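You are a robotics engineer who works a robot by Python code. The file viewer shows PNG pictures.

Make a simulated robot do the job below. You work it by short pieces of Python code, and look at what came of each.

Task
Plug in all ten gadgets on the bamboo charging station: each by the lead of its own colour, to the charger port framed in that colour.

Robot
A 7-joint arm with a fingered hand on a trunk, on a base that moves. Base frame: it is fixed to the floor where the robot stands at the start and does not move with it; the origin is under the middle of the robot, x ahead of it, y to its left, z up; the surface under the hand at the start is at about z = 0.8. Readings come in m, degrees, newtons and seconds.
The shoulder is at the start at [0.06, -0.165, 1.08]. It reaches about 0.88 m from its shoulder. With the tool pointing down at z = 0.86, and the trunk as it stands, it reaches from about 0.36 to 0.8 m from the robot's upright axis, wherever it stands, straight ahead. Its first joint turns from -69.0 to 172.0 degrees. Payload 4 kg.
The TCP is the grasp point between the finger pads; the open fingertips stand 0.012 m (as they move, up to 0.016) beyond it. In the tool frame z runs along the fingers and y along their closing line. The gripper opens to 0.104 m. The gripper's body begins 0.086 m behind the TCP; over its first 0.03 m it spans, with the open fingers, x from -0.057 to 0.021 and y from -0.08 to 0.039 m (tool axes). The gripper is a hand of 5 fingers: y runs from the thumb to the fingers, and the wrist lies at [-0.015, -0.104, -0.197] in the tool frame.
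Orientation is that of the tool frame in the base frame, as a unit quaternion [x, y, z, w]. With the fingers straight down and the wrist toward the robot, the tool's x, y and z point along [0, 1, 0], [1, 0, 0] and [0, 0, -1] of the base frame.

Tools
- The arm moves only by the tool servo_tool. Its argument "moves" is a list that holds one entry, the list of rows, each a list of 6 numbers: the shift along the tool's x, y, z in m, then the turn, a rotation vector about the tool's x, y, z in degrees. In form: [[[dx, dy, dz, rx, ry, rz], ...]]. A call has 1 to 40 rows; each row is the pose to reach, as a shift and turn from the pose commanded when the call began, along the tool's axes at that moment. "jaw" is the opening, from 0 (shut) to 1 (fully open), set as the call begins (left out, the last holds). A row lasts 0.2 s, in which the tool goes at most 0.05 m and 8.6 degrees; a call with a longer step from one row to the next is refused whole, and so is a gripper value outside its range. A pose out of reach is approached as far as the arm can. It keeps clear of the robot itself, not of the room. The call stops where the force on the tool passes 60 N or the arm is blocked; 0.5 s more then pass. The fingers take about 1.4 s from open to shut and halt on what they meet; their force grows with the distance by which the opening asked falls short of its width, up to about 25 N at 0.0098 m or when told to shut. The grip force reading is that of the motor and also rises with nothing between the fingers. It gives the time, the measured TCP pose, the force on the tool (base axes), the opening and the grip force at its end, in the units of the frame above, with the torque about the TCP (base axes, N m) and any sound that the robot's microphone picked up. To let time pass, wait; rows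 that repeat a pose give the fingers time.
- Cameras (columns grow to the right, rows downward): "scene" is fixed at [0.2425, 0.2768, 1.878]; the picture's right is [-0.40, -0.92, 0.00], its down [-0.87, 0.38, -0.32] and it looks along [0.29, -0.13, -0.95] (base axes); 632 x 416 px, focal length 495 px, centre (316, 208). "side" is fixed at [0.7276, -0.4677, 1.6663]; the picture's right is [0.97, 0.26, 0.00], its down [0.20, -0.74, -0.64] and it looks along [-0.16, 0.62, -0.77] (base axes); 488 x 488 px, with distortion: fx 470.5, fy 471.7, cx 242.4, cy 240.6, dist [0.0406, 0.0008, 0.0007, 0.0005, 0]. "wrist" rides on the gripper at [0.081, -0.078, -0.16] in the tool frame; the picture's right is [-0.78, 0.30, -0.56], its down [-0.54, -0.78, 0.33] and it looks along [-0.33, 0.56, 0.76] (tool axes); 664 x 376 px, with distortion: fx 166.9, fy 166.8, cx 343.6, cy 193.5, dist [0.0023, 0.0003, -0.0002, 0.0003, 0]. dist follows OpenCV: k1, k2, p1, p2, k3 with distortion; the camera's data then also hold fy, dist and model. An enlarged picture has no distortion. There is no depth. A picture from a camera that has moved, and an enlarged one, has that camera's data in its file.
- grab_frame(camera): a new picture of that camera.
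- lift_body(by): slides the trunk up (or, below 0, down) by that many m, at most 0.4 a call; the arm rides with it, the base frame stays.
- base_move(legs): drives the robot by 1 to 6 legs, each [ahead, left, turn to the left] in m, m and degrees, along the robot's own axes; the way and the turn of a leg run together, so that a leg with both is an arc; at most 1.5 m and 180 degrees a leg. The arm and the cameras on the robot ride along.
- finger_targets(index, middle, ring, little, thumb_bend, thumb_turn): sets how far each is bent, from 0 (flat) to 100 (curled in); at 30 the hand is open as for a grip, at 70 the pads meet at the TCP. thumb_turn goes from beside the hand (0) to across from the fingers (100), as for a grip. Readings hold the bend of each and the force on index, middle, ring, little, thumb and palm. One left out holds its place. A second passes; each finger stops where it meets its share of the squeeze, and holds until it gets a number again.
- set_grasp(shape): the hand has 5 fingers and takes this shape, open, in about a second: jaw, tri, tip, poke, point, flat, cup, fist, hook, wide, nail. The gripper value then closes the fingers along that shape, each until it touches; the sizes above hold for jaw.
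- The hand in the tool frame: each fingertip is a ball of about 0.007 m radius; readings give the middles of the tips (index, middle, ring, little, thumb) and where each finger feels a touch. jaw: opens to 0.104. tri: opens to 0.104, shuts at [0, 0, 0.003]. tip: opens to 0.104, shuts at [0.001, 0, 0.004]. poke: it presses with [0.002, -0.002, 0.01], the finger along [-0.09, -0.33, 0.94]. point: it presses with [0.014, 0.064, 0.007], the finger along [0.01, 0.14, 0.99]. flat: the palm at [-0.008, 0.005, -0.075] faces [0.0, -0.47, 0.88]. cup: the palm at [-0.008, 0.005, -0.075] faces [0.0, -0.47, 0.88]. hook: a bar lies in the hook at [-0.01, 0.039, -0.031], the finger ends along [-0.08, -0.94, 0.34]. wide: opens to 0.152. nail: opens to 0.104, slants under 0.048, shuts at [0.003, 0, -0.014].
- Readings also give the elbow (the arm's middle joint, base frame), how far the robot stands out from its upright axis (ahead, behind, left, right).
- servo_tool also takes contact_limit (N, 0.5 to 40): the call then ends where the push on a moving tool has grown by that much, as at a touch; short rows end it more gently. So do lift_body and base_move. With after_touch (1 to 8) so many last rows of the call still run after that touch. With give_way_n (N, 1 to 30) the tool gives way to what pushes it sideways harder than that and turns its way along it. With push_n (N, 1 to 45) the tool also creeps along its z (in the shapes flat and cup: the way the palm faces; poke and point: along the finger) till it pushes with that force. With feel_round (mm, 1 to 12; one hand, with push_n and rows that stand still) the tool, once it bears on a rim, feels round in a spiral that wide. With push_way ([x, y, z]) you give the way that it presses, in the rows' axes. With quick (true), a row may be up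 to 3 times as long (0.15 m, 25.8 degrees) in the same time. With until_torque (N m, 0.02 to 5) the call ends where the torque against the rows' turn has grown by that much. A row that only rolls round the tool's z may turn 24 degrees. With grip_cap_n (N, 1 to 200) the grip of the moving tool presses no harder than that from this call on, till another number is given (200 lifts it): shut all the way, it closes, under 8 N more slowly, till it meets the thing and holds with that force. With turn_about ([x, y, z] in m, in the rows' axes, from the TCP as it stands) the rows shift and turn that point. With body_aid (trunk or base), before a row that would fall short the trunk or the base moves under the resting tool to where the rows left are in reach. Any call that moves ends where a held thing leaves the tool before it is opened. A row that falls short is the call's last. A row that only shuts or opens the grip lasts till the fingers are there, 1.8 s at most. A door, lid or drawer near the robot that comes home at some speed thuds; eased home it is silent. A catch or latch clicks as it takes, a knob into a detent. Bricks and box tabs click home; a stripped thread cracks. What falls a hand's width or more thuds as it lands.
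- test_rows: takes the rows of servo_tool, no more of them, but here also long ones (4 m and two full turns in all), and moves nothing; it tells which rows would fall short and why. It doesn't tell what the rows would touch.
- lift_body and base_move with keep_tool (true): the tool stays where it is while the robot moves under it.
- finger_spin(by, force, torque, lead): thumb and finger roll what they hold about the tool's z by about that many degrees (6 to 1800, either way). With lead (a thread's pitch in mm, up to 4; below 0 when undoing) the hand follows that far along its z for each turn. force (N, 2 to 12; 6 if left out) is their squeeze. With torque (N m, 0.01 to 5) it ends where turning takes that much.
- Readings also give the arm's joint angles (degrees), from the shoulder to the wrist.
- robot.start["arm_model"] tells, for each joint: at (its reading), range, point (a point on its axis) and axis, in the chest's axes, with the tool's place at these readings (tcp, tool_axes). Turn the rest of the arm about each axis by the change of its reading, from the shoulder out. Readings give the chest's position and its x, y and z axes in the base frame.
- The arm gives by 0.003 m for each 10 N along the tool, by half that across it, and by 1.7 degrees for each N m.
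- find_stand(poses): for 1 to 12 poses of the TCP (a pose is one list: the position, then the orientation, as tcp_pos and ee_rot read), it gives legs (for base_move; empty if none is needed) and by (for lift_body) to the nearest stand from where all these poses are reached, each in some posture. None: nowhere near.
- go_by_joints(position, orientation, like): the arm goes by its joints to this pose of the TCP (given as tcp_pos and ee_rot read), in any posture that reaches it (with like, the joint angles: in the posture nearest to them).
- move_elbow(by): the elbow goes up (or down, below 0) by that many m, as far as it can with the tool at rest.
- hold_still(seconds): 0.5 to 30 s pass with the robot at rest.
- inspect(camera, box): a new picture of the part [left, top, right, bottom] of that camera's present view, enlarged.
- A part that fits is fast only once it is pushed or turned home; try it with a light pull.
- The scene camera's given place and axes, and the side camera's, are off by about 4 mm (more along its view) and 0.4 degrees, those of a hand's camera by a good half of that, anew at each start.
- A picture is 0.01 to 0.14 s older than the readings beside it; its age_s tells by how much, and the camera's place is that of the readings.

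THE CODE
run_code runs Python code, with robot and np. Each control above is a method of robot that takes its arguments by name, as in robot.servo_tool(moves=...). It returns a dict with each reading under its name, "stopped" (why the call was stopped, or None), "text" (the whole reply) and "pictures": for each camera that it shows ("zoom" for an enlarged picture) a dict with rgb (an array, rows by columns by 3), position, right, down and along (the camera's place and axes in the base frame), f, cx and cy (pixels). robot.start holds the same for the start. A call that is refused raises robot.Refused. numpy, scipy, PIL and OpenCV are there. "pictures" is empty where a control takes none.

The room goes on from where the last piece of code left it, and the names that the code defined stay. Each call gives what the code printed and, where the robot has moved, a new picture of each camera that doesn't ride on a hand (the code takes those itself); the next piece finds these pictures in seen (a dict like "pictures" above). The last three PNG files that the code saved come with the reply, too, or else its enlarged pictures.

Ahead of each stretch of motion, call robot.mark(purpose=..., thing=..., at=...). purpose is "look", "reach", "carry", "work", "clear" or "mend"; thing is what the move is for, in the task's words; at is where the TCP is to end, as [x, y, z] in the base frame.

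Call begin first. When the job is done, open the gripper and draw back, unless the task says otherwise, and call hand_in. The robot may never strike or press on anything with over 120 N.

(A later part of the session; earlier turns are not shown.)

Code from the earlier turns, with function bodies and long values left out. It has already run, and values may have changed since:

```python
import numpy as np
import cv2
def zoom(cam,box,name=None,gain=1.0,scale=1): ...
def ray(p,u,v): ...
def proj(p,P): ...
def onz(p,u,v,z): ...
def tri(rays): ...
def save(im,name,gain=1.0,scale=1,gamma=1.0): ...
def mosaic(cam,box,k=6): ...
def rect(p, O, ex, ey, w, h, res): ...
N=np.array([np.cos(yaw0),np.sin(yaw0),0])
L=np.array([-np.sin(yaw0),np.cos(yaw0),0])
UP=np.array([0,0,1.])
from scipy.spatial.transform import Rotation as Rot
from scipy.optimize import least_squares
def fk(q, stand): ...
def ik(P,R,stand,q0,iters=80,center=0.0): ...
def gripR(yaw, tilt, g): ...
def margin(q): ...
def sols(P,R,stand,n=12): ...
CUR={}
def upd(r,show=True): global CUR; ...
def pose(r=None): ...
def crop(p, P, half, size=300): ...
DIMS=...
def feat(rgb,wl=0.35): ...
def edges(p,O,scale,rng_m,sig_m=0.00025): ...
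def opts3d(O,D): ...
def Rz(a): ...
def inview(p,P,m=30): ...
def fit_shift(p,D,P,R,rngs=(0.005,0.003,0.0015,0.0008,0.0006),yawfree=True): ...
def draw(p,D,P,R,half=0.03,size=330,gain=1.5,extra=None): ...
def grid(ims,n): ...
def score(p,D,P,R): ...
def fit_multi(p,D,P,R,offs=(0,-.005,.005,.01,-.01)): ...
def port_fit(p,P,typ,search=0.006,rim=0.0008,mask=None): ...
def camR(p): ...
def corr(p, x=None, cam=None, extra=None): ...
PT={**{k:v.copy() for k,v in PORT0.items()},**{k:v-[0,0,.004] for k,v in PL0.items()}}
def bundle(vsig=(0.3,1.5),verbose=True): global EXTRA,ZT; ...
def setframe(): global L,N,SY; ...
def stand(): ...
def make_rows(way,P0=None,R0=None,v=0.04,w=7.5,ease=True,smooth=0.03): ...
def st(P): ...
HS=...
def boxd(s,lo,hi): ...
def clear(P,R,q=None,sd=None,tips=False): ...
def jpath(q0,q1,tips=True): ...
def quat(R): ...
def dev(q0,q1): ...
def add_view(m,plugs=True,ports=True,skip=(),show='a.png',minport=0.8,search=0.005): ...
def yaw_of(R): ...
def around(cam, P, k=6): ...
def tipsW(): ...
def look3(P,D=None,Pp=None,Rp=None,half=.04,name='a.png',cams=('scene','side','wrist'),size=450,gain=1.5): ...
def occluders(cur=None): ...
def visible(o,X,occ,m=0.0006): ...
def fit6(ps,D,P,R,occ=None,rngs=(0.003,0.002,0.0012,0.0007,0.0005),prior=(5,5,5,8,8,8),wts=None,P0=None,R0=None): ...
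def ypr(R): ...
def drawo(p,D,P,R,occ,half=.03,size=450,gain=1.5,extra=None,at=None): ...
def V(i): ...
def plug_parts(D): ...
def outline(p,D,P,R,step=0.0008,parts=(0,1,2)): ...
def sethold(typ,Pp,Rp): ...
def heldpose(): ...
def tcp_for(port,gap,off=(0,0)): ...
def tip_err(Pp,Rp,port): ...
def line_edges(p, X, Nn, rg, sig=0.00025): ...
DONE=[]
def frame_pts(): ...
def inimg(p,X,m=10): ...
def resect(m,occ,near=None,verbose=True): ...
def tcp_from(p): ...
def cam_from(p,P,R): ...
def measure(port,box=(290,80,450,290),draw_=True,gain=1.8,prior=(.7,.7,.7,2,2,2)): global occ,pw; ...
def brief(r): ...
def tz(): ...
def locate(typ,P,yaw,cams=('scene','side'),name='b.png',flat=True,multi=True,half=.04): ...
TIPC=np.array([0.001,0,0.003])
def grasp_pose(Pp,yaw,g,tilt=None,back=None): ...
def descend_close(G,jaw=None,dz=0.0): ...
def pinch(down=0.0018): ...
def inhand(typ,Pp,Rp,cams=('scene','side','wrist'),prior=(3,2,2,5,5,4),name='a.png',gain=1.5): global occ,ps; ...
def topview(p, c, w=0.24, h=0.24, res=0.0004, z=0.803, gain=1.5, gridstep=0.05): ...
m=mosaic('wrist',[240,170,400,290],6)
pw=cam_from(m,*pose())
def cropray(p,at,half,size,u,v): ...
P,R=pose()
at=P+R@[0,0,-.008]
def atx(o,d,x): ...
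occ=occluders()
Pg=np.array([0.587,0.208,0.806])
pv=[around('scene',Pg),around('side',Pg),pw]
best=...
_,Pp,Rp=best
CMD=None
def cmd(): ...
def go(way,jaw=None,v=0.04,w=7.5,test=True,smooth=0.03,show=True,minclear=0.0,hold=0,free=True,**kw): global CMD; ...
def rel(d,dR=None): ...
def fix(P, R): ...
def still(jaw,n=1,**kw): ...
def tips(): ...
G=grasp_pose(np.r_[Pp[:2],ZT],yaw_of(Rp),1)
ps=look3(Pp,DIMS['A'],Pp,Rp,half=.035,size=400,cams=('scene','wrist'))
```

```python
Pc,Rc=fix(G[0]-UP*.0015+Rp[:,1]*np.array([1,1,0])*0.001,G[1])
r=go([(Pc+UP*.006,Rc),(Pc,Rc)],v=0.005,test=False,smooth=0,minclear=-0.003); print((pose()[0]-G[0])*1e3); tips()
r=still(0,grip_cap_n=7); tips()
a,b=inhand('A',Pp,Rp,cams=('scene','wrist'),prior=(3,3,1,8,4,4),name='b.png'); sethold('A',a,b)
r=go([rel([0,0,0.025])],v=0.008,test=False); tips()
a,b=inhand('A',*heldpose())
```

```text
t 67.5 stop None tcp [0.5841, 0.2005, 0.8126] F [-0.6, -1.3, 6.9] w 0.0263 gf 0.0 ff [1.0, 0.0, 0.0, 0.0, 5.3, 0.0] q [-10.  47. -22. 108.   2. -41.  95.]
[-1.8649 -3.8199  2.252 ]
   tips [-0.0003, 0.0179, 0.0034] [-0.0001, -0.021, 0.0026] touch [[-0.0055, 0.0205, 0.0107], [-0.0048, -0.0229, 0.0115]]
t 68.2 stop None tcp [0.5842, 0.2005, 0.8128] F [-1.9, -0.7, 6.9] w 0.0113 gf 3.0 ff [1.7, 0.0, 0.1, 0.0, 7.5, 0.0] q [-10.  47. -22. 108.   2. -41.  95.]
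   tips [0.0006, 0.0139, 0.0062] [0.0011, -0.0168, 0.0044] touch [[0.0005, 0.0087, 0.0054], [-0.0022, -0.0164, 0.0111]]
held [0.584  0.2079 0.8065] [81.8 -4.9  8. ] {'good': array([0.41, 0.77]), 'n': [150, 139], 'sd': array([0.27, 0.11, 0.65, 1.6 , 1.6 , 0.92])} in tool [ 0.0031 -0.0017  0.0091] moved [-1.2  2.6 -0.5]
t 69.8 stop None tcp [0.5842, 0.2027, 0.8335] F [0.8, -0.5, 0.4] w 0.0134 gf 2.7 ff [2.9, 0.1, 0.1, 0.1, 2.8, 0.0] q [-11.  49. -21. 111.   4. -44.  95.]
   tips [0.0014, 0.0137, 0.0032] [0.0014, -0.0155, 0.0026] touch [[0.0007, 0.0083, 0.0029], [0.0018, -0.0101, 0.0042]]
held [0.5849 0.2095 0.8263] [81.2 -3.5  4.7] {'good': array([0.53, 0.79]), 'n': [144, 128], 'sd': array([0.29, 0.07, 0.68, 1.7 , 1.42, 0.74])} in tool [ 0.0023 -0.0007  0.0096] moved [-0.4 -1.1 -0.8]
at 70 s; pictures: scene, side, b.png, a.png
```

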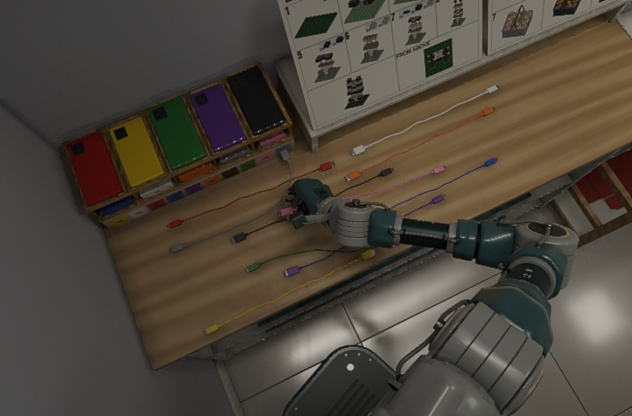

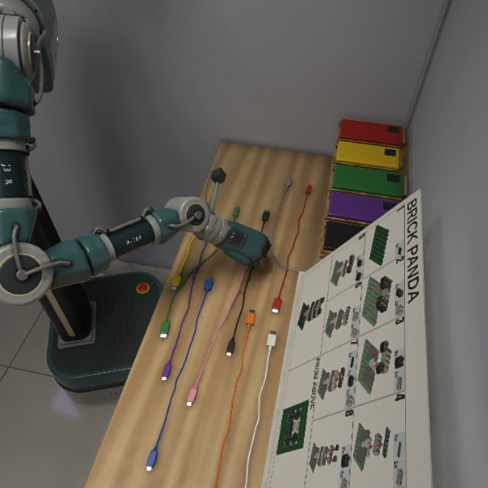

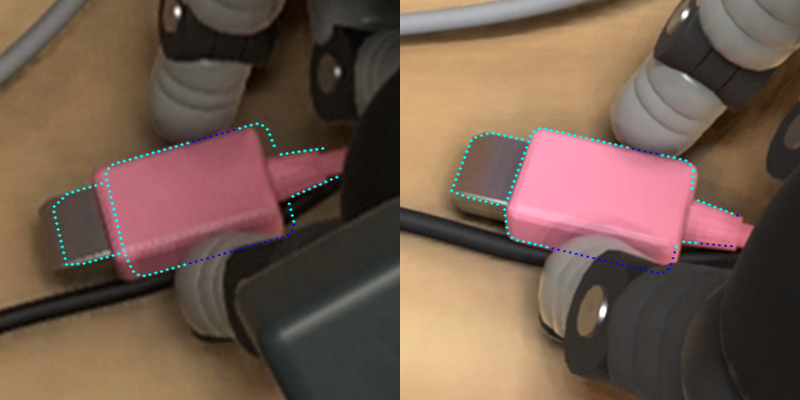

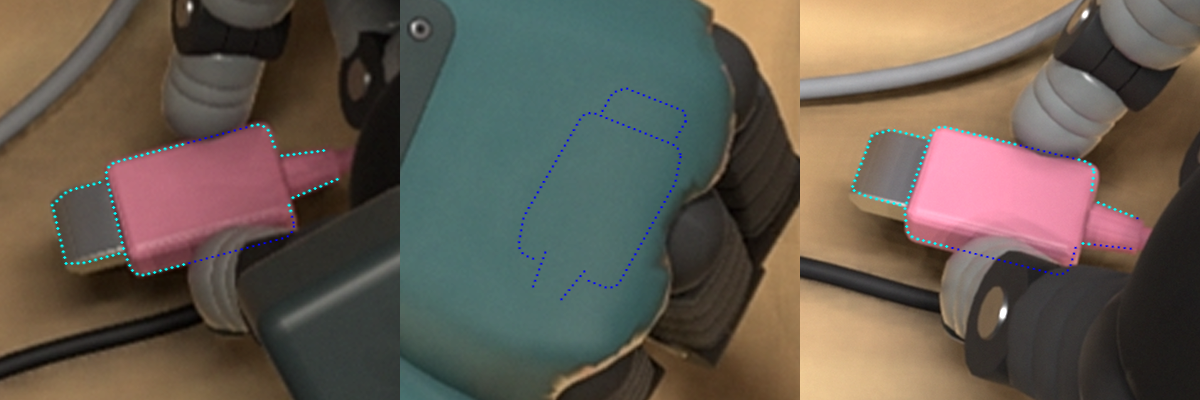

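```python
sethold('A',a,b)
Pt,Rt=tcp_for('A_pink',0.015); P,R=cmd()
robot.mark(purpose='carry',thing="pink lead's charger plug",at=list(Pt))
r=go([(P+UP*.02+N*.01,Rz(-10)@R),(Pt-N*.03+UP*.015,Rz(12)@Rt),(Pt,Rt)],v=0.025,smooth=0.015,grip_cap_n=9,jaw=0); tips()
a,b=inhand('A',*heldpose()); print(tip_err(a,b,'A_pink'))
w=robot.grab_frame(camera='wrist')['pictures']['wrist']; save(w['rgb'],'b.png',1.4,1.5)
```

```text
t 72.7 stop None tcp [0.6796, 0.2027, 0.8353] F [0.2, 0.3, -0.4] w 0.012 gf 4.2 ff [3.8, 0.1, 0.0, 0.0, 3.9, 0.0] q [ 17.   6. -15.  80. -42. -96. 134.]
   tips [0.001, 0.0133, 0.0041] [0.0014, -0.0155, 0.0026] touch [[0.0012, 0.007, 0.0036], [0.0021, -0.0103, 0.0029]]
held [0.6867 0.2045 0.8321] [ 2.3  2.7 -1.1] {'good': array([0.39, 0.6 , 0.81]), 'n': [103, 114, 134], 'sd': array([0.07, 0.07, 0.12, 1.21, 0.57, 0.38])} in tool [ 0.0043 -0.0021  0.0065] moved [-0.   1.8  3.6]
[-15.53   0.68   4.02]
at 73 s; pictures: scene, side, a.png, b.png
```

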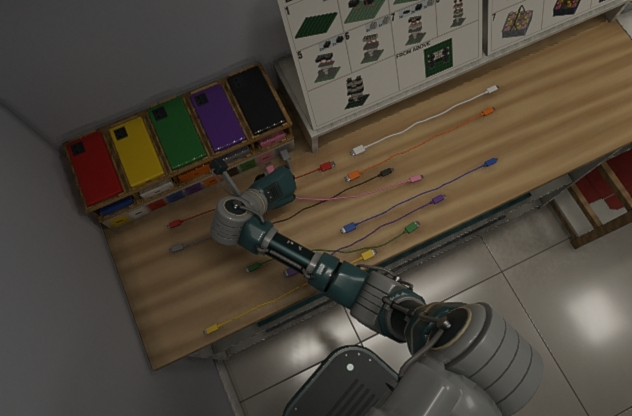

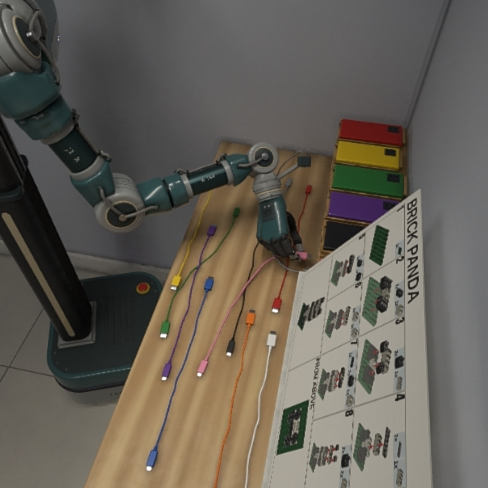

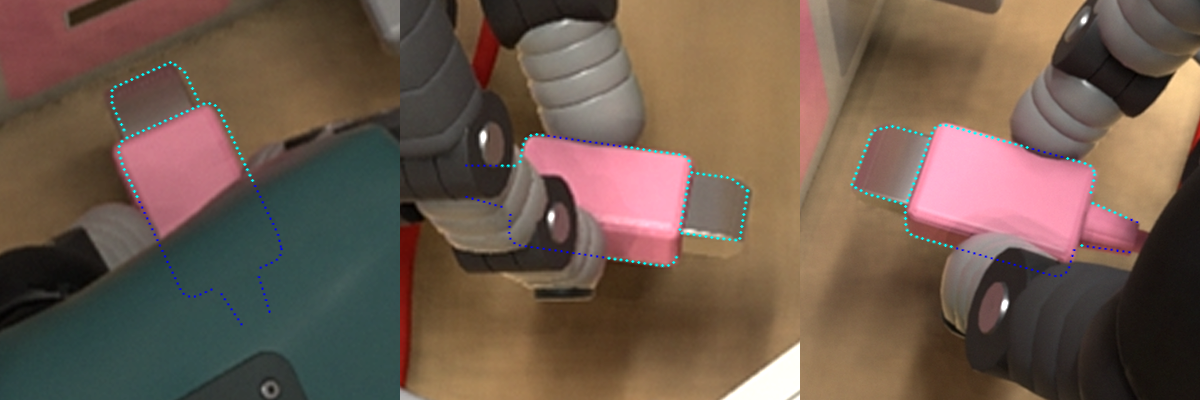

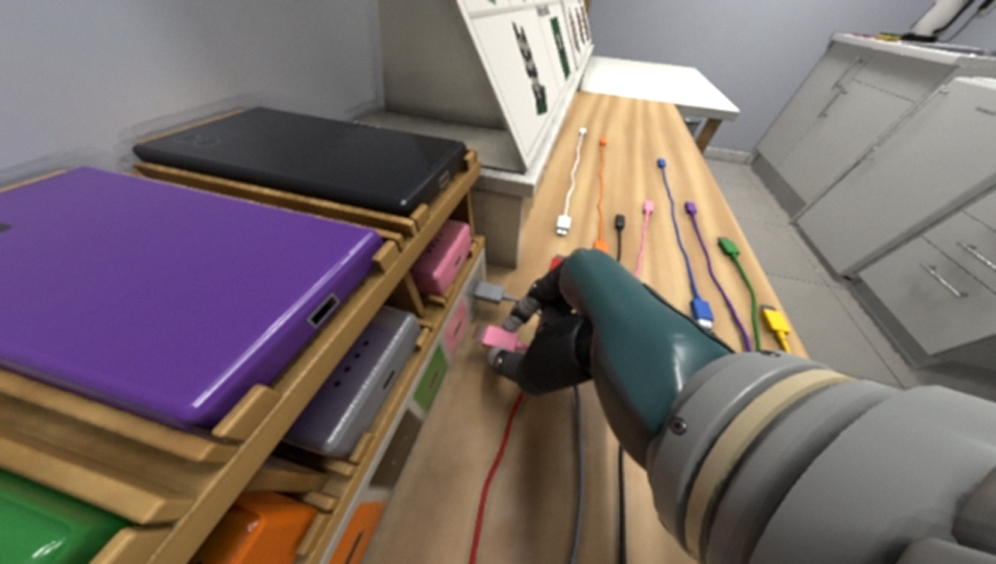

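```python
def fit6(ps,D,P,R,occ=None,rngs=(0.003,0.002,0.0012,0.0007,0.0005),prior=(5,5,5,8,8,8),wts=None,P0=None,R0=None):
    P0=P.copy() if P0 is None else P0; R0=R.copy() if R0 is None else R0; pr=np.array(prior,float); sh=np.zeros(3)
    for rg in rngs:
        data=[]
        for ii,p in enumerate(ps):
            loose=bool(p.get('loose')); Pe=P+sh*loose
            O,sc_=outline(p,D,Pe,R,step=0.0006); X=opts3d(O,D); hh,ww=p['rgb'].shape[:2]
            ok=(O[:,4]>8)&(O[:,4]<ww-8)&(O[:,5]>8)&(O[:,5]<hh-8)
            if occ is not None: ok&=visible(p['position'],X@R.T+Pe,occ)
            if ok.sum()<8: continue
            O=O[ok];X=X[ok]; q,g=edges(p,O,sc_,rg)
            data.append((p,O,X,q,np.clip(g/0.07,0,1)*(1 if wts is None else wts[ii]),sc_,loose))
        if not data: return P,R,dict(good=np.zeros(1),n=[0],sd=np.ones(6)*9,sh=sh)
        sig=max(0.25,rg*300)
        def res(x):
            R2=R@Rot.from_rotvec(x[3:6],degrees=True).as_matrix(); P2=P+x[:3]*1e-3; s2=sh+x[6:]*1e-3
            o=np.concatenate([w*((proj(p,X@R2.T+P2+s2*lo)-q)*O[:,6:8]).sum(1)/s*1e3 for p,O,X,q,w,s,lo in data])/sig
            o=np.sign(o)*np.sqrt(np.log1p(o*o))*0.5
            return np.r_[o,R0.T@(P2-P0)*1e3/pr[:3],Rot.from_matrix(R0.T@R2).as_rotvec(degrees=True)/pr[3:],s2*1e3/1.0]
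        s=least_squares(res,np.zeros(9),x_scale=[1,1,1,3,3,3,1,1,1])
        R=R@Rot.from_rotvec(s.x[3:6],degrees=True).as_matrix(); P=P+s.x[:3]*1e-3; sh=sh+s.x[6:]*1e-3
    good=[float(np.mean((np.abs(((proj(p,X@R.T+P+sh*lo)-q)*O[:,6:8]).sum(1)/s_*1e3)<0.3)*(w>0.4))) for p,O,X,q,w,s_,lo in data]
    sd=np.sqrt(np.diag(np.linalg.inv(s.jac.T@s.jac)))[:6]
    return P,R,dict(good=np.round(good,2),n=[len(d[1]) for d in data],sd=np.round(sd,2),sh=np.round(sh,5))
def inhand(typ,Pp,Rp,cams=('scene','side','wrist'),prior=(3,2,2,5,5,4),name='a.png',gain=1.5,size=330,rngs=(0.003,0.002,0.0012,0.0007,0.0005)):
    global ps,occ,INFO
    occ=occluders(); P,R=pose(); D=DIMS[typ]
    ps=[around(c,Pp) for c in cams]
    ps=[dict(cam_from(p,P,R),loose=True) if p['cam']=='wrist' else p for p in ps]
    a,b,info=fit6(ps,D,Pp,Rp,occ,prior=prior,rngs=rngs); INFO=info
    print('held',a,ypr(b),'good',info['good'],info['n'],'sd',info['sd'],'sh',info['sh']*1e3,'tool',R.T@(a+info['sh']-P),'moved',np.round(Rp.T@(a-Pp)*1e3,1))
    if name: save(np.hstack([drawo(p,D,a+info['sh']*bool(p.get('loose')),b,occ,size=size,gain=gain) for p in ps]),name)
    return a,b
a,b=inhand('A',a,b); print(tip_err(a,b,'A_pink'))
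```

```text
held [0.6872 0.2052 0.8314] [ 2.1  2.7 -0.9] good [0.82 0.88 0.93] [103, 113, 135] sd [0.08 0.11 0.18 1.11 0.61 0.37] sh [-0.68 -0.66  0.99] tool [ 0.0042 -0.0022  0.0061] moved [ 0.4  0.7 -0.8]
[-15.05   1.32   3.27]
at 73 s; pictures: a.png
```

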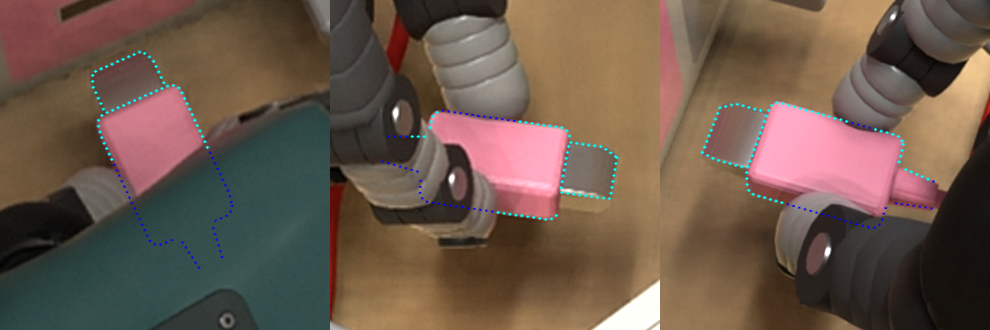

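```python
def align(a,b,port,gap,rot=1.0):
    D=DIMS[port[0]]; Rpl=Rz(SY) if b[2,2]>0 else Rz(SY)@np.diag([1,-1,-1.])
    dR=Rot.from_rotvec(rot*Rot.from_matrix(Rpl@b.T).as_rotvec()).as_matrix()
    tip=a+b[:,0]*(D['a']+D['sl']); Pm,Rm=pose(); Pc,Rc=cmd()
    Pn=PT[port]-N*gap+dR@(Pm-tip)
    return Pc+(Pn-Pm),dR@Rc
sethold('A',a,b)
robot.mark(purpose='work',thing="pink lead's charger plug",at=list(tcp_for('A_pink',-0.009)[0]))
r=go([align(a,b,'A_pink',0.0028)],v=0.005,test=False); tips()
a,b=inhand('A',*heldpose()); print(tip_err(a,b,'A_pink'))
```

```text
t 74.1 stop None tcp [0.6923, 0.2025, 0.8343] F [0.6, -0.3, 0.6] w 0.0136 gf 4.1 ff [4.0, 0.0, 0.0, 0.1, 3.9, 0.0] q [ 19.   6. -14.  77. -40. -96. 132.]
   tips [0.001, 0.0133, 0.0041] [0.0034, -0.0162, 0.0026] touch [[0.0018, 0.0067, 0.0044], [0.0023, -0.01, 0.0029]]
held [0.7004 0.2036 0.8301] [-0.7  1.2  2.2] good [0.77 0.86 0.94] [92, 116, 129] sd [0.08 0.12 0.18 1.32 0.57 0.38] sh [-0.66  0.33  0.93] tool [ 0.0047 -0.0017  0.0065] moved [ 0.6 -1.5  0.1]
[-1.96 -1.87  1.46]
at 74 s; pictures: scene, side, a.png
```

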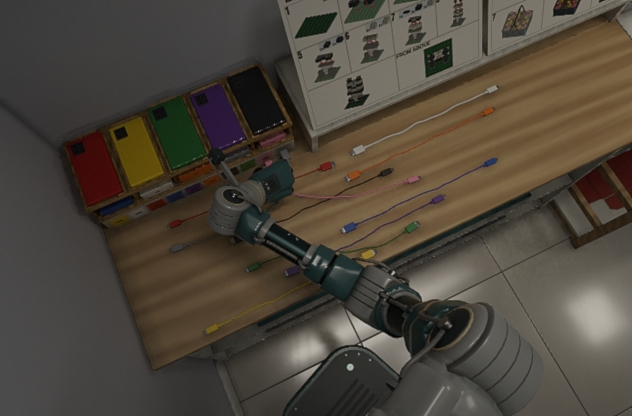

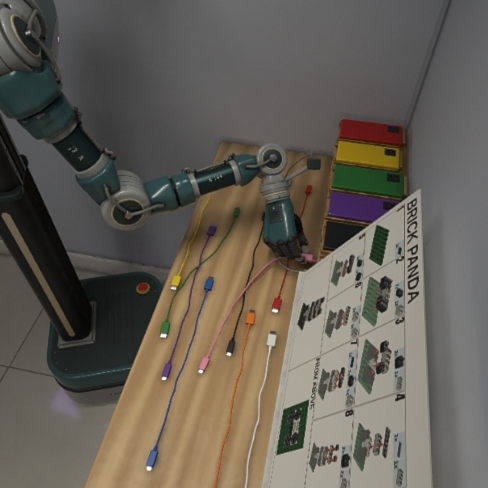

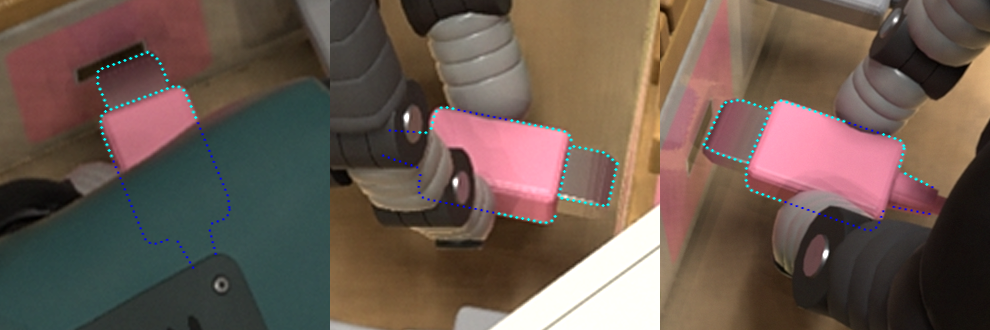

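```python
sethold('A',a,b)
r=go([align(a,b,'A_pink',0.002)],v=0.002,test=False,jaw=0,grip_cap_n=16,hold=1); tips()
a,b=inhand('A',*heldpose()); print(tip_err(a,b,'A_pink'))
```

```text
t 74.9 stop None tcp [0.6932, 0.2035, 0.8332] F [-0.4, -0.4, -0.3] w 0.0131 gf 7.2 ff [6.4, 0.0, 0.0, 0.0, 6.4, 0.0] q [ 19.   7. -15.  77. -41. -96. 129.]
   tips [0.001, 0.0133, 0.0041] [0.0018, -0.0146, 0.0028] touch [[0.0012, 0.0079, 0.0048], [0.0019, -0.0087, 0.0025]]
held [0.6999 0.2046 0.8287] [ 2.5  0.1 -0.2] good [0.63 0.96 0.95] [82, 102, 128] sd [0.08 0.15 0.22 1.38 0.68 0.43] sh [0.17 0.42 0.93] tool [ 0.0043 -0.0016  0.0065] moved [-1.2 -0.2 -0.2]
[-2.36  0.3  -0.44]
at 75 s; pictures: scene, side, a.png
```

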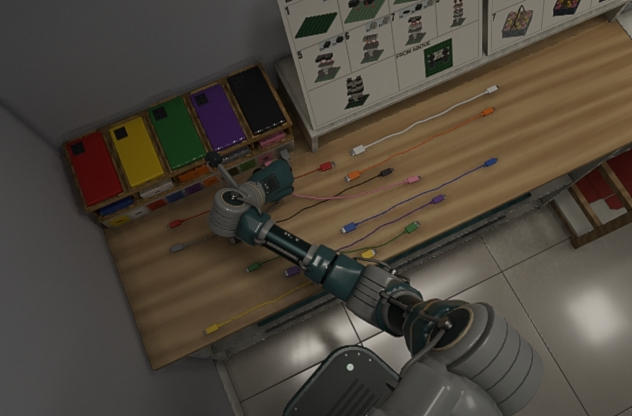

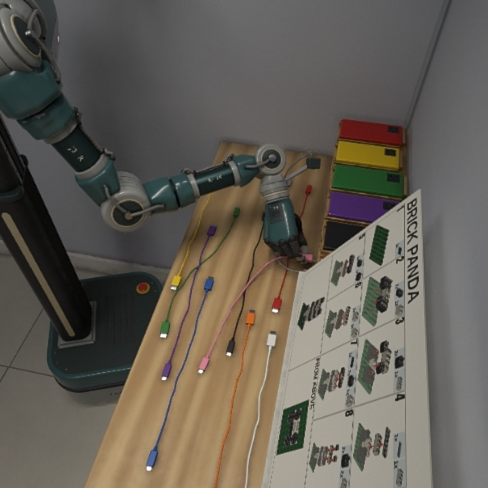

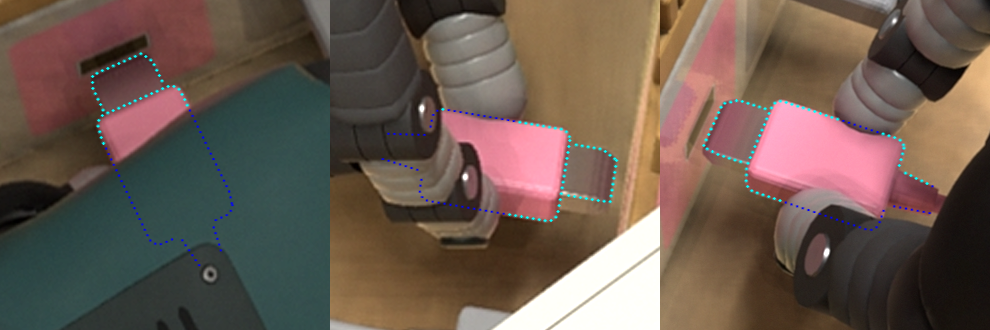

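```python
def depth(port): return tip_err(*heldpose(),port)
sethold('A',a,b)
r=go([rel(N*0.0075+UP*.0002)],v=0.002,contact_limit=6,test=False,minclear=-0.004); print(depth('A_pink'))
if depth('A_pink')[0]>2.2:
    r=go([rel(N*0.012)],v=0.0015,contact_limit=15,test=False,minclear=-0.008,jaw=0,grip_cap_n=200); print(depth('A_pink')); tips()
a,b=inhand('A',*heldpose()); print(tip_err(a,b,'A_pink'))
```

```text
t 76.7 stop None tcp [0.6998, 0.2027, 0.834] F [-4.7, -0.9, -0.4] w 0.0132 gf 16.2 ff [13.2, 0.0, 0.0, 0.0, 12.5, 0.0] q [ 20.   7. -14.  75. -40. -95. 129.]
[ 4.2  -0.77  0.3 ]
t 79.0 stop None tcp [0.7052, 0.2017, 0.8337] F [-16.7, -2.2, 4.1] w 0.0096 gf 24.9 ff [24.4, 0.1, 0.1, 0.1, 25.3, 0.1] q [ 22.   7. -14.  73. -40. -94. 129.]
[ 9.54 -2.08 -0.11]
   tips [0.0007, 0.0128, 0.0043] [-0.001, -0.0118, 0.0018] touch [[0.0001, 0.0096, 0.004], [-0.001, -0.0082, 0.0031]]
held [0.712  0.2025 0.83  ] [ 8.  -3.4 -1.6] good [0.32 0.33 0.62] [75, 102, 120] sd [0.12 0.24 0.35 2.04 1.17 0.72] sh [-3.75 -0.45  0.36] tool [ 0.0011 -0.0006  0.0044] moved [ 0.1 -0.3  0.9]
[ 9.55 -0.19 -0.4 ]
at 79 s; pictures: scene, side, a.png
```

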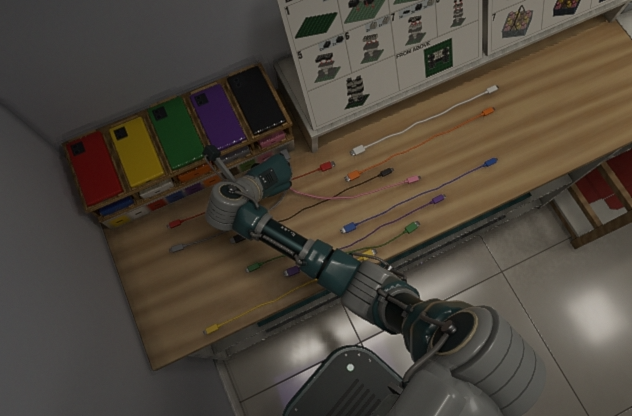

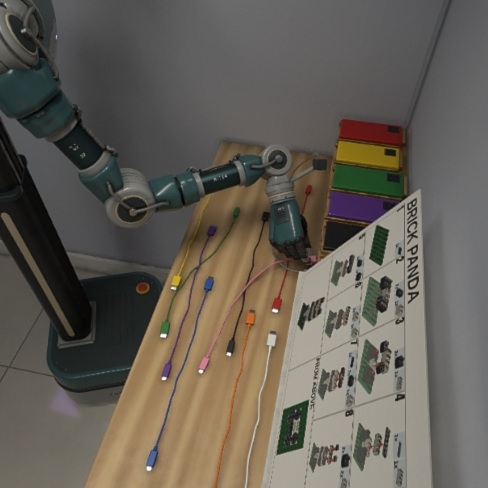

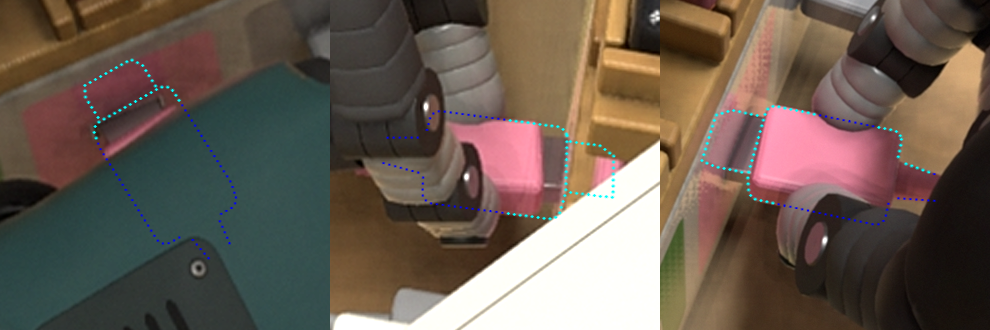

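```python
def force(r=None):
    r=r or CUR; F=np.array(r.get('mean force') or r['ft_force']); return np.round([F@N,F@L,F[2]],1)
r=go([rel(UP*0.0022-L*0.0008+N*0.001)],v=0.0012,test=False,minclear=-0.008,hold=2); print(force(),depth('A_pink')); tips()
ps=look3(PT['A_pink']-N*.012,half=.03,size=400,cams=('side','wrist'))
```

```text
t 80.2 stop None tcp [0.7086, 0.2028, 0.8346] F [-14.3, -0.2, 1.2] w 0.0096 gf 25.1 ff [24.1, 0.1, 0.1, 0.0, 26.5, 0.0] q [ 22.   7. -14.  73. -40. -94. 129.]
[-13.7   0.2   1.6] [12.98 -1.09  0.79]
   tips [0.0007, 0.0128, 0.0043] [-0.0036, -0.0123, 0.0016] touch [[-0.0001, 0.0088, 0.0036], [-0.0039, -0.0066, 0.0023]]
at 80 s; pictures: scene, side, a.png
```

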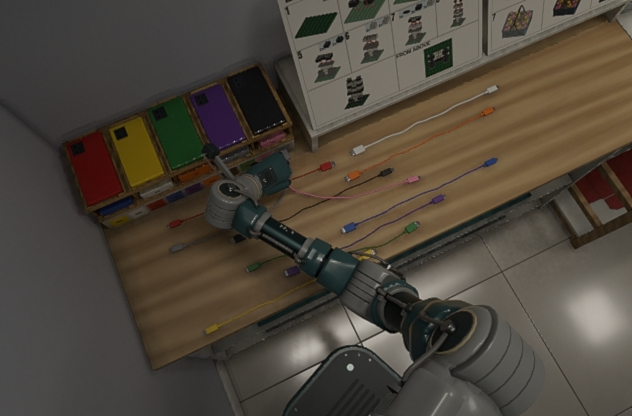

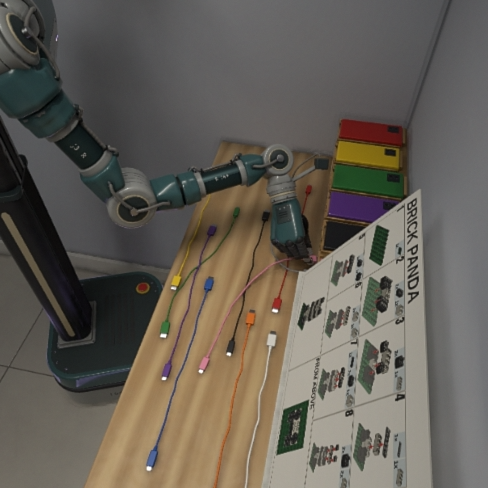

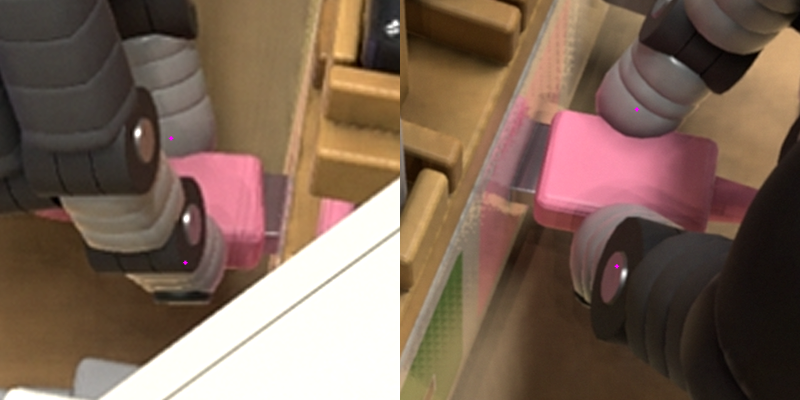

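```python
robot.mark(purpose='work',thing="pink lead's charger plug",at=list(pose()[0]-N*.008))
r=go([rel(-N*0.009-UP*.001)],v=0.004,test=False,minclear=-0.008); print(force())
r=still(0.21)
P,R=cmd(); port=PT['A_pink']
def behind(port,out,R,gap=0.001,up=0.0005):
    # TCP with the tips behind the plug's shoulders; out = shell length still out
    D=DIMS[port[0]]; c=PT[port]-N*(out+2*D['a']+0.007+gap)+UP*up
    return c-R@TIPC
Pb=behind('A_pink',0.0037,pose()[1])
r=go([fix(Pb,pose()[1])],v=0.007,test=False)
r=still(0,grip_cap_n=12); tips()
ps=look3(PT['A_pink']-N*.02,half=.03,size=400,cams=('side','wrist'))
```

```text
t 81.7 stop None tcp [0.7049, 0.2026, 0.8351] F [0.1, 0.7, 0.7] w 0.0099 gf 11.2 ff [10.9, 0.0, 0.0, 0.0, 11.1, 0.0] q [ 21.   8. -15.  74. -39. -95. 130.]
[0.1 0.7 0.7]
t 83.2 stop None tcp [0.7047, 0.2025, 0.8351] F [0.2, 0.1, 0.2] w 0.0236 gf 0.1 ff [0.0, 0.0, 0.0, 0.1, 0.1, 0.0] q [ 21.   8. -15.  74. -39. -95. 130.]
t 84.6 stop None tcp [0.6838, 0.2048, 0.8305] F [-0.3, 0.3, -0.1] w 0.0236 gf 0.2 ff [0.0, 0.0, 0.0, 0.0, 0.1, 0.0] q [ 18.   7. -16.  78. -40. -96. 130.]
t 86.4 stop None tcp [0.6835, 0.2044, 0.8304] F [-0.7, -0.1, 0.2] w 0.0018 gf 8.0 ff [5.4, 0.0, 0.0, 0.0, 4.5, 0.0] q [ 18.   7. -16.  78. -40. -96. 130.]
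   tips [0.0012, 0.0092, 0.0033] [-0.0004, -0.0066, 0.0029] touch [[0.0017, 0.0034, 0.0043], [0.0015, -0.001, 0.003]]
at 86 s; pictures: scene, side, a.png
```

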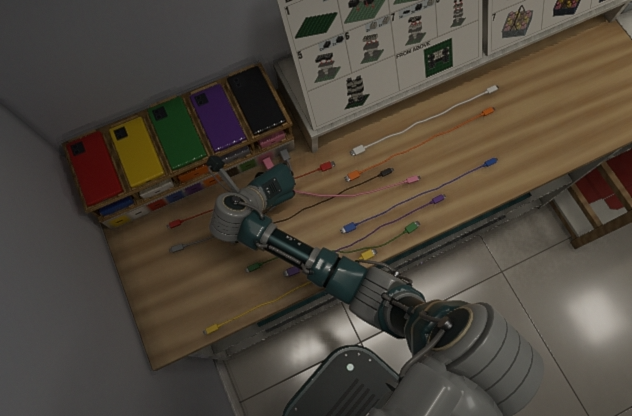

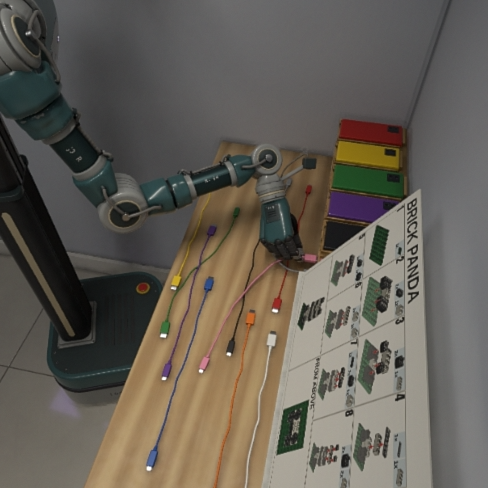

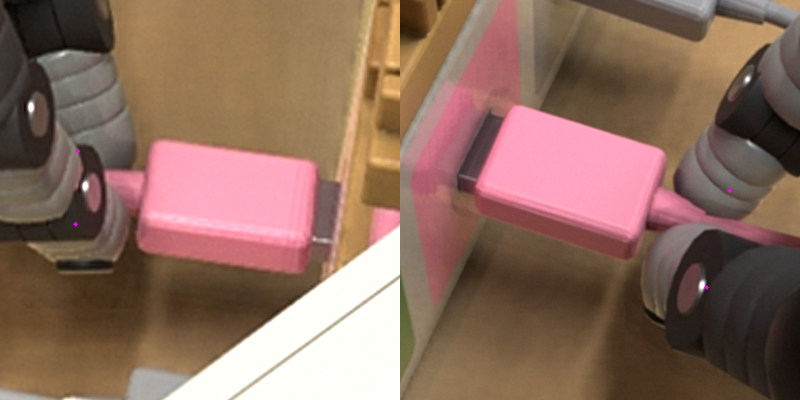

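```python
r=go([rel(N*0.018+UP*.002)],v=0.0015,contact_limit=22,test=False,minclear=-0.008); print(force()); tips()
ps=look3(PT['A_pink']-N*.02,half=.03,size=400,cams=('side','wrist'))
```

```text
t 89.7 stop stopped in row 14: the force on the tool changed by as much as was asked; the commanded pose now lies on the row's line, as far along as the tool got tcp [0.6889, 0.2029, 0.8315] F [-9.4, -2.0, 1.1] w 0.0017 gf 11.7 ff [17.3, 0.0, 0.0, 0.1, 9.2, 0.0] q [ 20.   7. -15.  76. -40. -96. 129.]
  HEARD snap
[-9.5 -1.6  1.1]
   tips [0.0029, 0.0097, 0.0039] [-0.0016, -0.0064, 0.0019] touch [[0.0045, 0.0064, 0.0053], [-0.0004, 0.0006, 0.0023]]
at 90 s; pictures: scene, side, a.png
```

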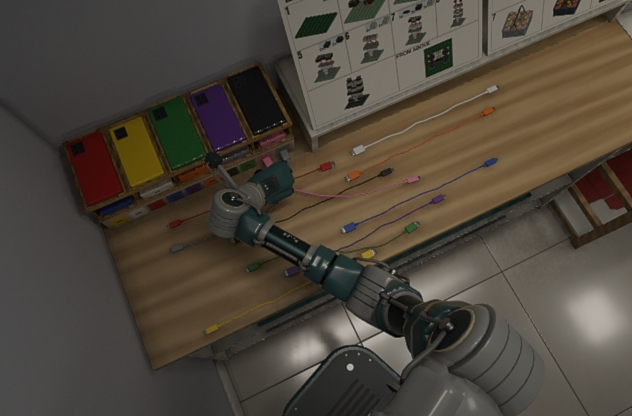

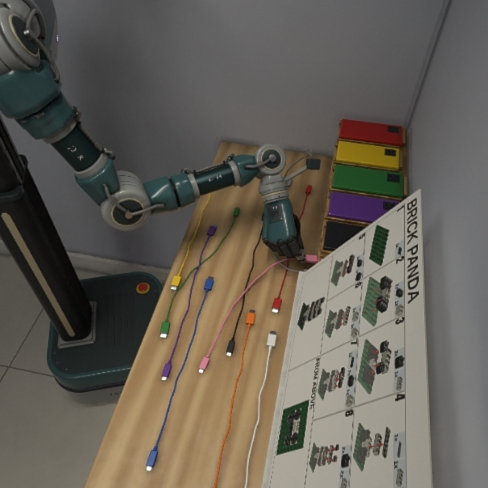

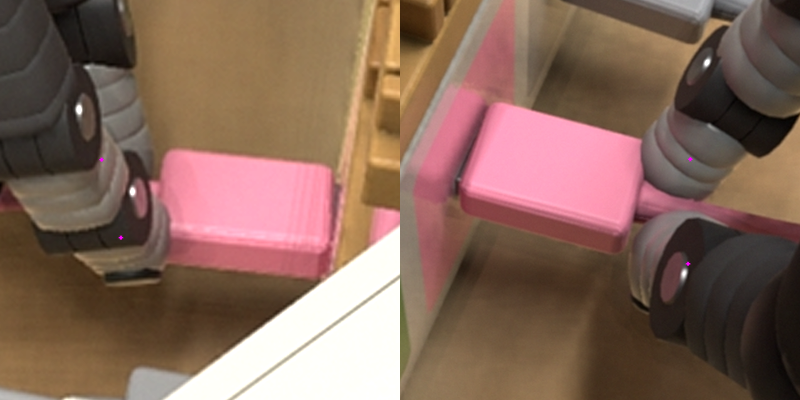

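```python
DONE.append('A_pink')
P1=pose()[0]
r=go([rel(-N*0.008)],v=0.003,hold=1,test=False,minclear=-0.008,free=False); print(force(),(pose()[0]-P1)@N)
robot.mark(purpose='clear',thing="pink lead's charger plug",at=list(pose()[0]-N*.04+UP*.05))
r=still(0.25)
Pp,Rp=locate('A',PT['blackA'],92)
```

```text
t 91.0 stop None tcp [0.6865, 0.2049, 0.8326] F [4.6, -0.3, -0.6] w 0.0019 gf 12.3 ff [9.9, 0.0, 0.0, 0.0, 7.0, 0.0] q [ 18.   7. -15.  78. -41. -96. 129.]
[ 4.6 -0.5 -0.6] -0.0023170099326356368
t 92.4 stop None tcp [0.6833, 0.204, 0.8333] F [0.5, -0.1, -1.2] w 0.0252 gf 0.0 ff [0.1, 0.1, 0.0, 0.1, 0.0, 0.0] q [ 18.   7. -15.  78. -41. -96. 129.]
plug [0.5775 0.3273 0.8047] [92.  0.  0.] [0.] [0]
at 92 s; pictures: scene, side, b.png
```

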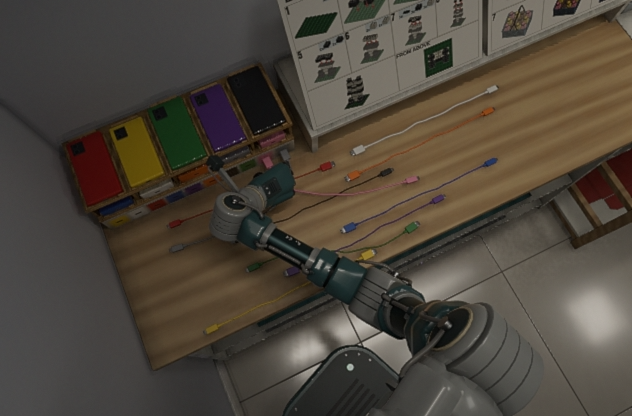

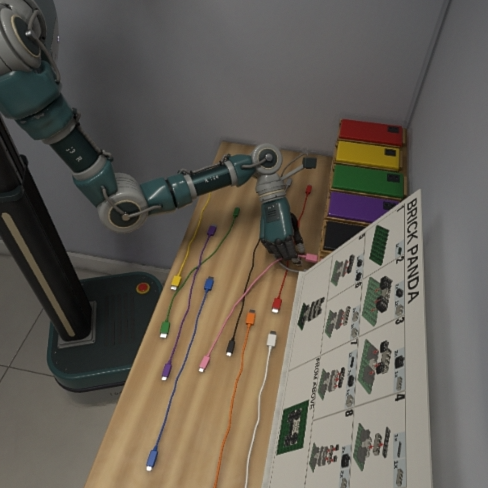

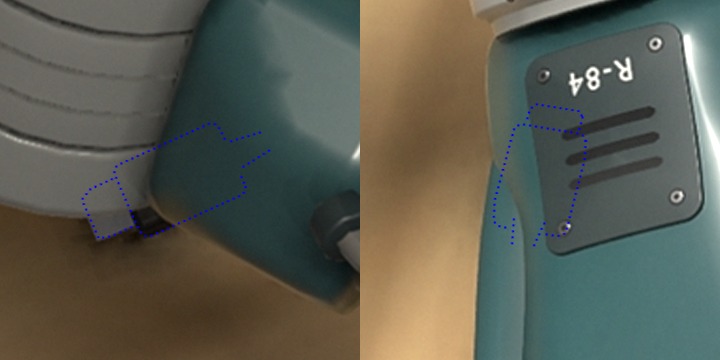

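```python
G=grasp_pose(PT['blackA'],92,1,back=0.003); P,R=cmd()
robot.mark(purpose='reach',thing="black lead's charger plug",at=list(G[0]))
r=go([(P-N*.01+UP*.04,R),(G[0]+UP*.06,G[1]),(G[0]+UP*.013,G[1])],smooth=0.02); print((pose()[0]-G[0])*1e3)
Pp,Rp=locate('A',PT['blackA'],92,cams=('scene','side'),multi=False)
ps=look3(Pp,DIMS['A'],Pp,Rp,half=.045,size=400,cams=('scene','wrist'))
```

```text
t 96.0 stop None tcp [0.5805, 0.3224, 0.8228] F [-0.1, 0.9, 0.0] w 0.0252 gf 0.0 ff [0.0, 0.0, 0.1, 0.0, 0.0, 0.1] q [  4.  37. -32. 104.  10. -44.  77.]
[ 2.8583  0.4683 12.4773]
plug [0.5774 0.3275 0.8048] [91.9  0.1 -0.5] [0.96] [140]
at 96 s; pictures: scene, side, b.png, a.png
```

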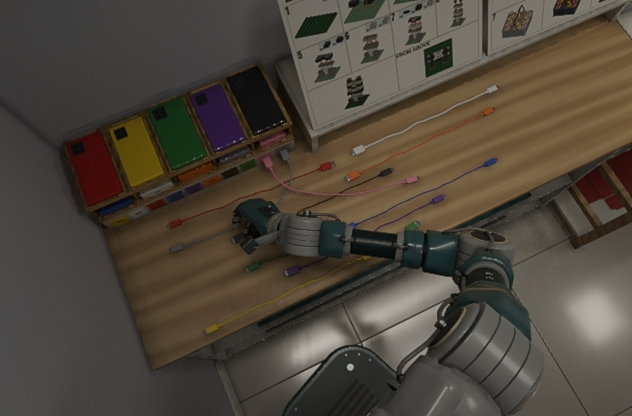

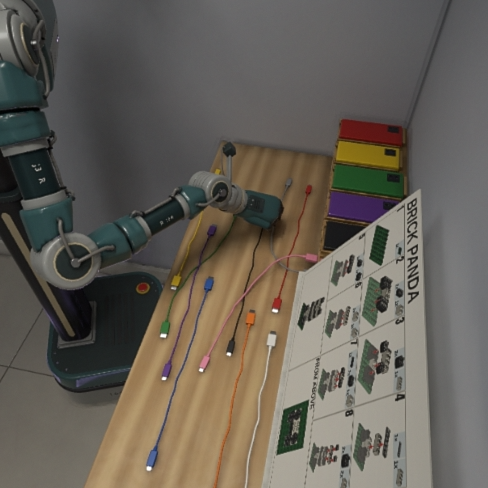

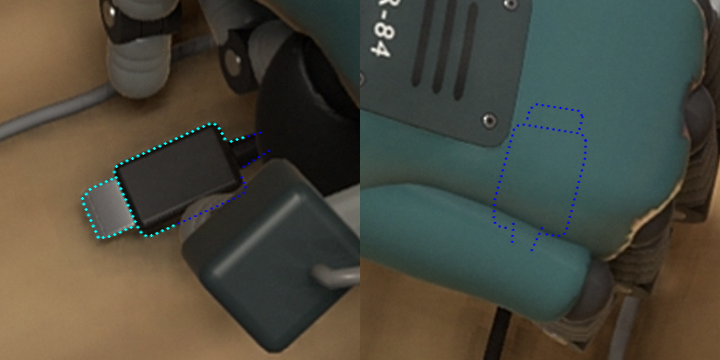

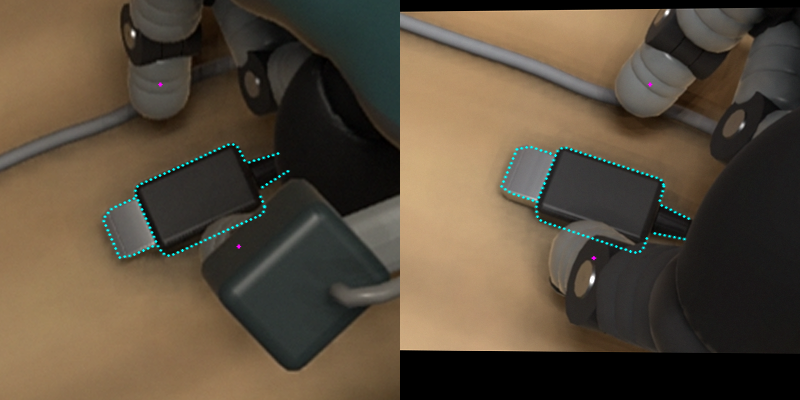

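```python
def grip(G,Pp,Rp,jaw=None,side=0.0,press=0.0015,cap=14,typ='A',lift=0.0):
    Pm,Rm=pose(); Pc,Rc=cmd(); e=Pm-Pc
    T=G[0]-0.4*e*[1,1,0]-UP*(press+e[2])+side*Rz(yaw_of(Rp))[:,1]
    r=go([(T+UP*.007,G[1]),(T,G[1])],v=0.005,test=False,smooth=0,minclear=-0.004,jaw=jaw,free=False); print('   off',np.round((pose()[0]-G[0])*1e3,1)); tips()
    F=r['ft_force'][2]
    if F<3.0:
        r=go([rel(-UP*(6-F)*0.0004)],v=0.003,test=False,minclear=-0.006,free=False)
    r=still(0,n=2,grip_cap_n=cap); tips()
    P,R=pose(); lat=(Pp-P)@R[:,1]; mid=(CUR['fingertips'][0][1]+CUR['fingertips'][4][1])/2
    sethold(typ,Pp+R[:,1]*(mid-lat),Rp)
    if lift:
        r=go([rel(UP*lift)],v=0.01,test=False); tips()
    return r
G=grasp_pose(Pp,yaw_of(Rp),1,back=0.003)
r=grip(G,Pp,Rp,jaw=0.235,side=0.001,lift=0.03)
a,b=inhand('A',*heldpose())
```

```text
t 97.1 stop None tcp [0.5786, 0.3232, 0.8127] F [-0.5, -1.8, 3.9] w 0.0243 gf 0.0 ff [0.1, 0.0, 0.0, 0.0, 4.6, 0.0] q [  3.  36. -32. 102.   9. -43.  77.]
   off [1.1 1.  2.3]
   tips [0.0, 0.0201, 0.0043] [0.0003, -0.0214, 0.004] touch [None, [-0.0048, -0.0223, 0.0115]]
t 98.5 stop None tcp [0.5779, 0.3237, 0.8124] F [-0.7, 0.6, 4.2] w 0.0106 gf 14.2 ff [14.8, 0.0, 0.0, 0.1, 15.9, 0.0] q [  3.  36. -32. 102.   9. -42.  77.]
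   tips [0.0034, 0.0102, 0.0034] [0.0013, -0.0152, 0.0037] touch [[0.0017, 0.0059, 0.0037], [0.0007, -0.0107, 0.0048]]
t 100.2 stop None tcp [0.5773, 0.3217, 0.8404] F [-0.3, -0.1, -0.4] w 0.0043 gf 6.0 ff [3.7, 0.0, 0.0, 0.0, 2.3, 0.0] q [  4.  38. -31. 107.  10. -47.  77.]
   tips [0.002, 0.0032, 0.0029] [-0.0001, -0.0079, 0.0021] touch [[-0.0016, 0.0019, 0.0095], [-0.001, -0.0038, 0.005]]
held [0.5762 0.3257 0.8333] [90.5  0.5  0.7] good [0.16 0.24] [116, 100] sd [0.6  0.27 1.72 3.1  3.   1.13] sh [ 0.9  -0.52  0.29] tool [-0.0004 -0.0001  0.0077] moved [ 0.3 -1.5  0.5]
at 100 s; pictures: scene, side, a.png
```

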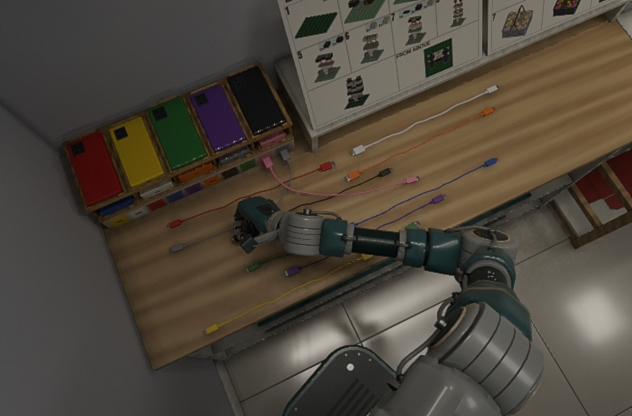

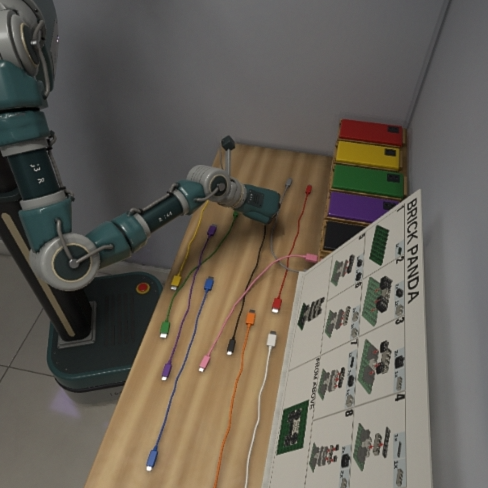

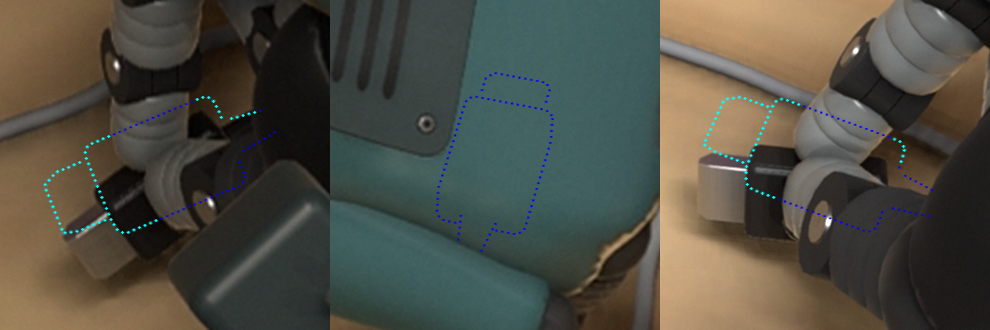

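```python
robot.mark(purpose='mend',thing="black lead's charger plug",at=[0.565,0.322,0.816])
P,R=cmd()
r=go([(P+[0,0,-0.016],R),(P+[-0.012,0,-0.024],R)],v=0.006,test=False,smooth=0,contact_limit=4)
r=still(0.3)
P,R=cmd()
r=go([(P+[0,-0.01,0.025],gripR(92,10,1))],test=False)
r=upd(robot.set_grasp(shape='nail'))
Pp,Rp=locate('A',[0.57,0.327,ZT],92,cams=('scene',))
ps=look3(Pp,DIMS['A'],Pp,Rp,half=.045,size=400,cams=('scene','wrist'))
```

```text
t 102.0 stop stopped in row 6: the force on the tool changed by as much as was asked; the commanded pose now lies on the row's line, as far along as the tool got tcp [0.5738, 0.323, 0.8238] F [-0.6, -0.2, 0.5] w 0.0031 gf 9.3 ff [8.7, 0.0, 0.0, 0.0, 5.5, 0.0] q [  3.  37. -32. 104.   9. -44.  78.]
t 103.7 stop None tcp [0.5741, 0.3232, 0.8238] F [0.2, 0.3, 0.0] w 0.0324 gf 0.1 ff [0.1, 0.0, 0.0, 0.1, 0.0, 0.1] q [  3.  37. -32. 104.   9. -44.  78.]
t 105.4 stop None tcp [0.5754, 0.3119, 0.8474] F [-0.8, -0.5, 0.2] w 0.0321 gf 0.1 ff [0.0, 0.0, 0.0, 0.0, 0.1, 0.1] q [ 12.  34. -37. 109.   4. -73.  71.]
t 106.3 stop None tcp [0.5753, 0.3117, 0.8473] F [-0.9, 0.5, 0.3] w 0.0943 gf 0.0 ff [0.1, 0.0, 0.0, 0.0, 0.0, 0.0] q [ 12.  34. -37. 109.   4. -73.  71.]
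plug [0.5752 0.3277 0.8048] [103.    0.3  -0.3] [0.78] [116]
at 107 s; pictures: scene, side, b.png, a.png
```

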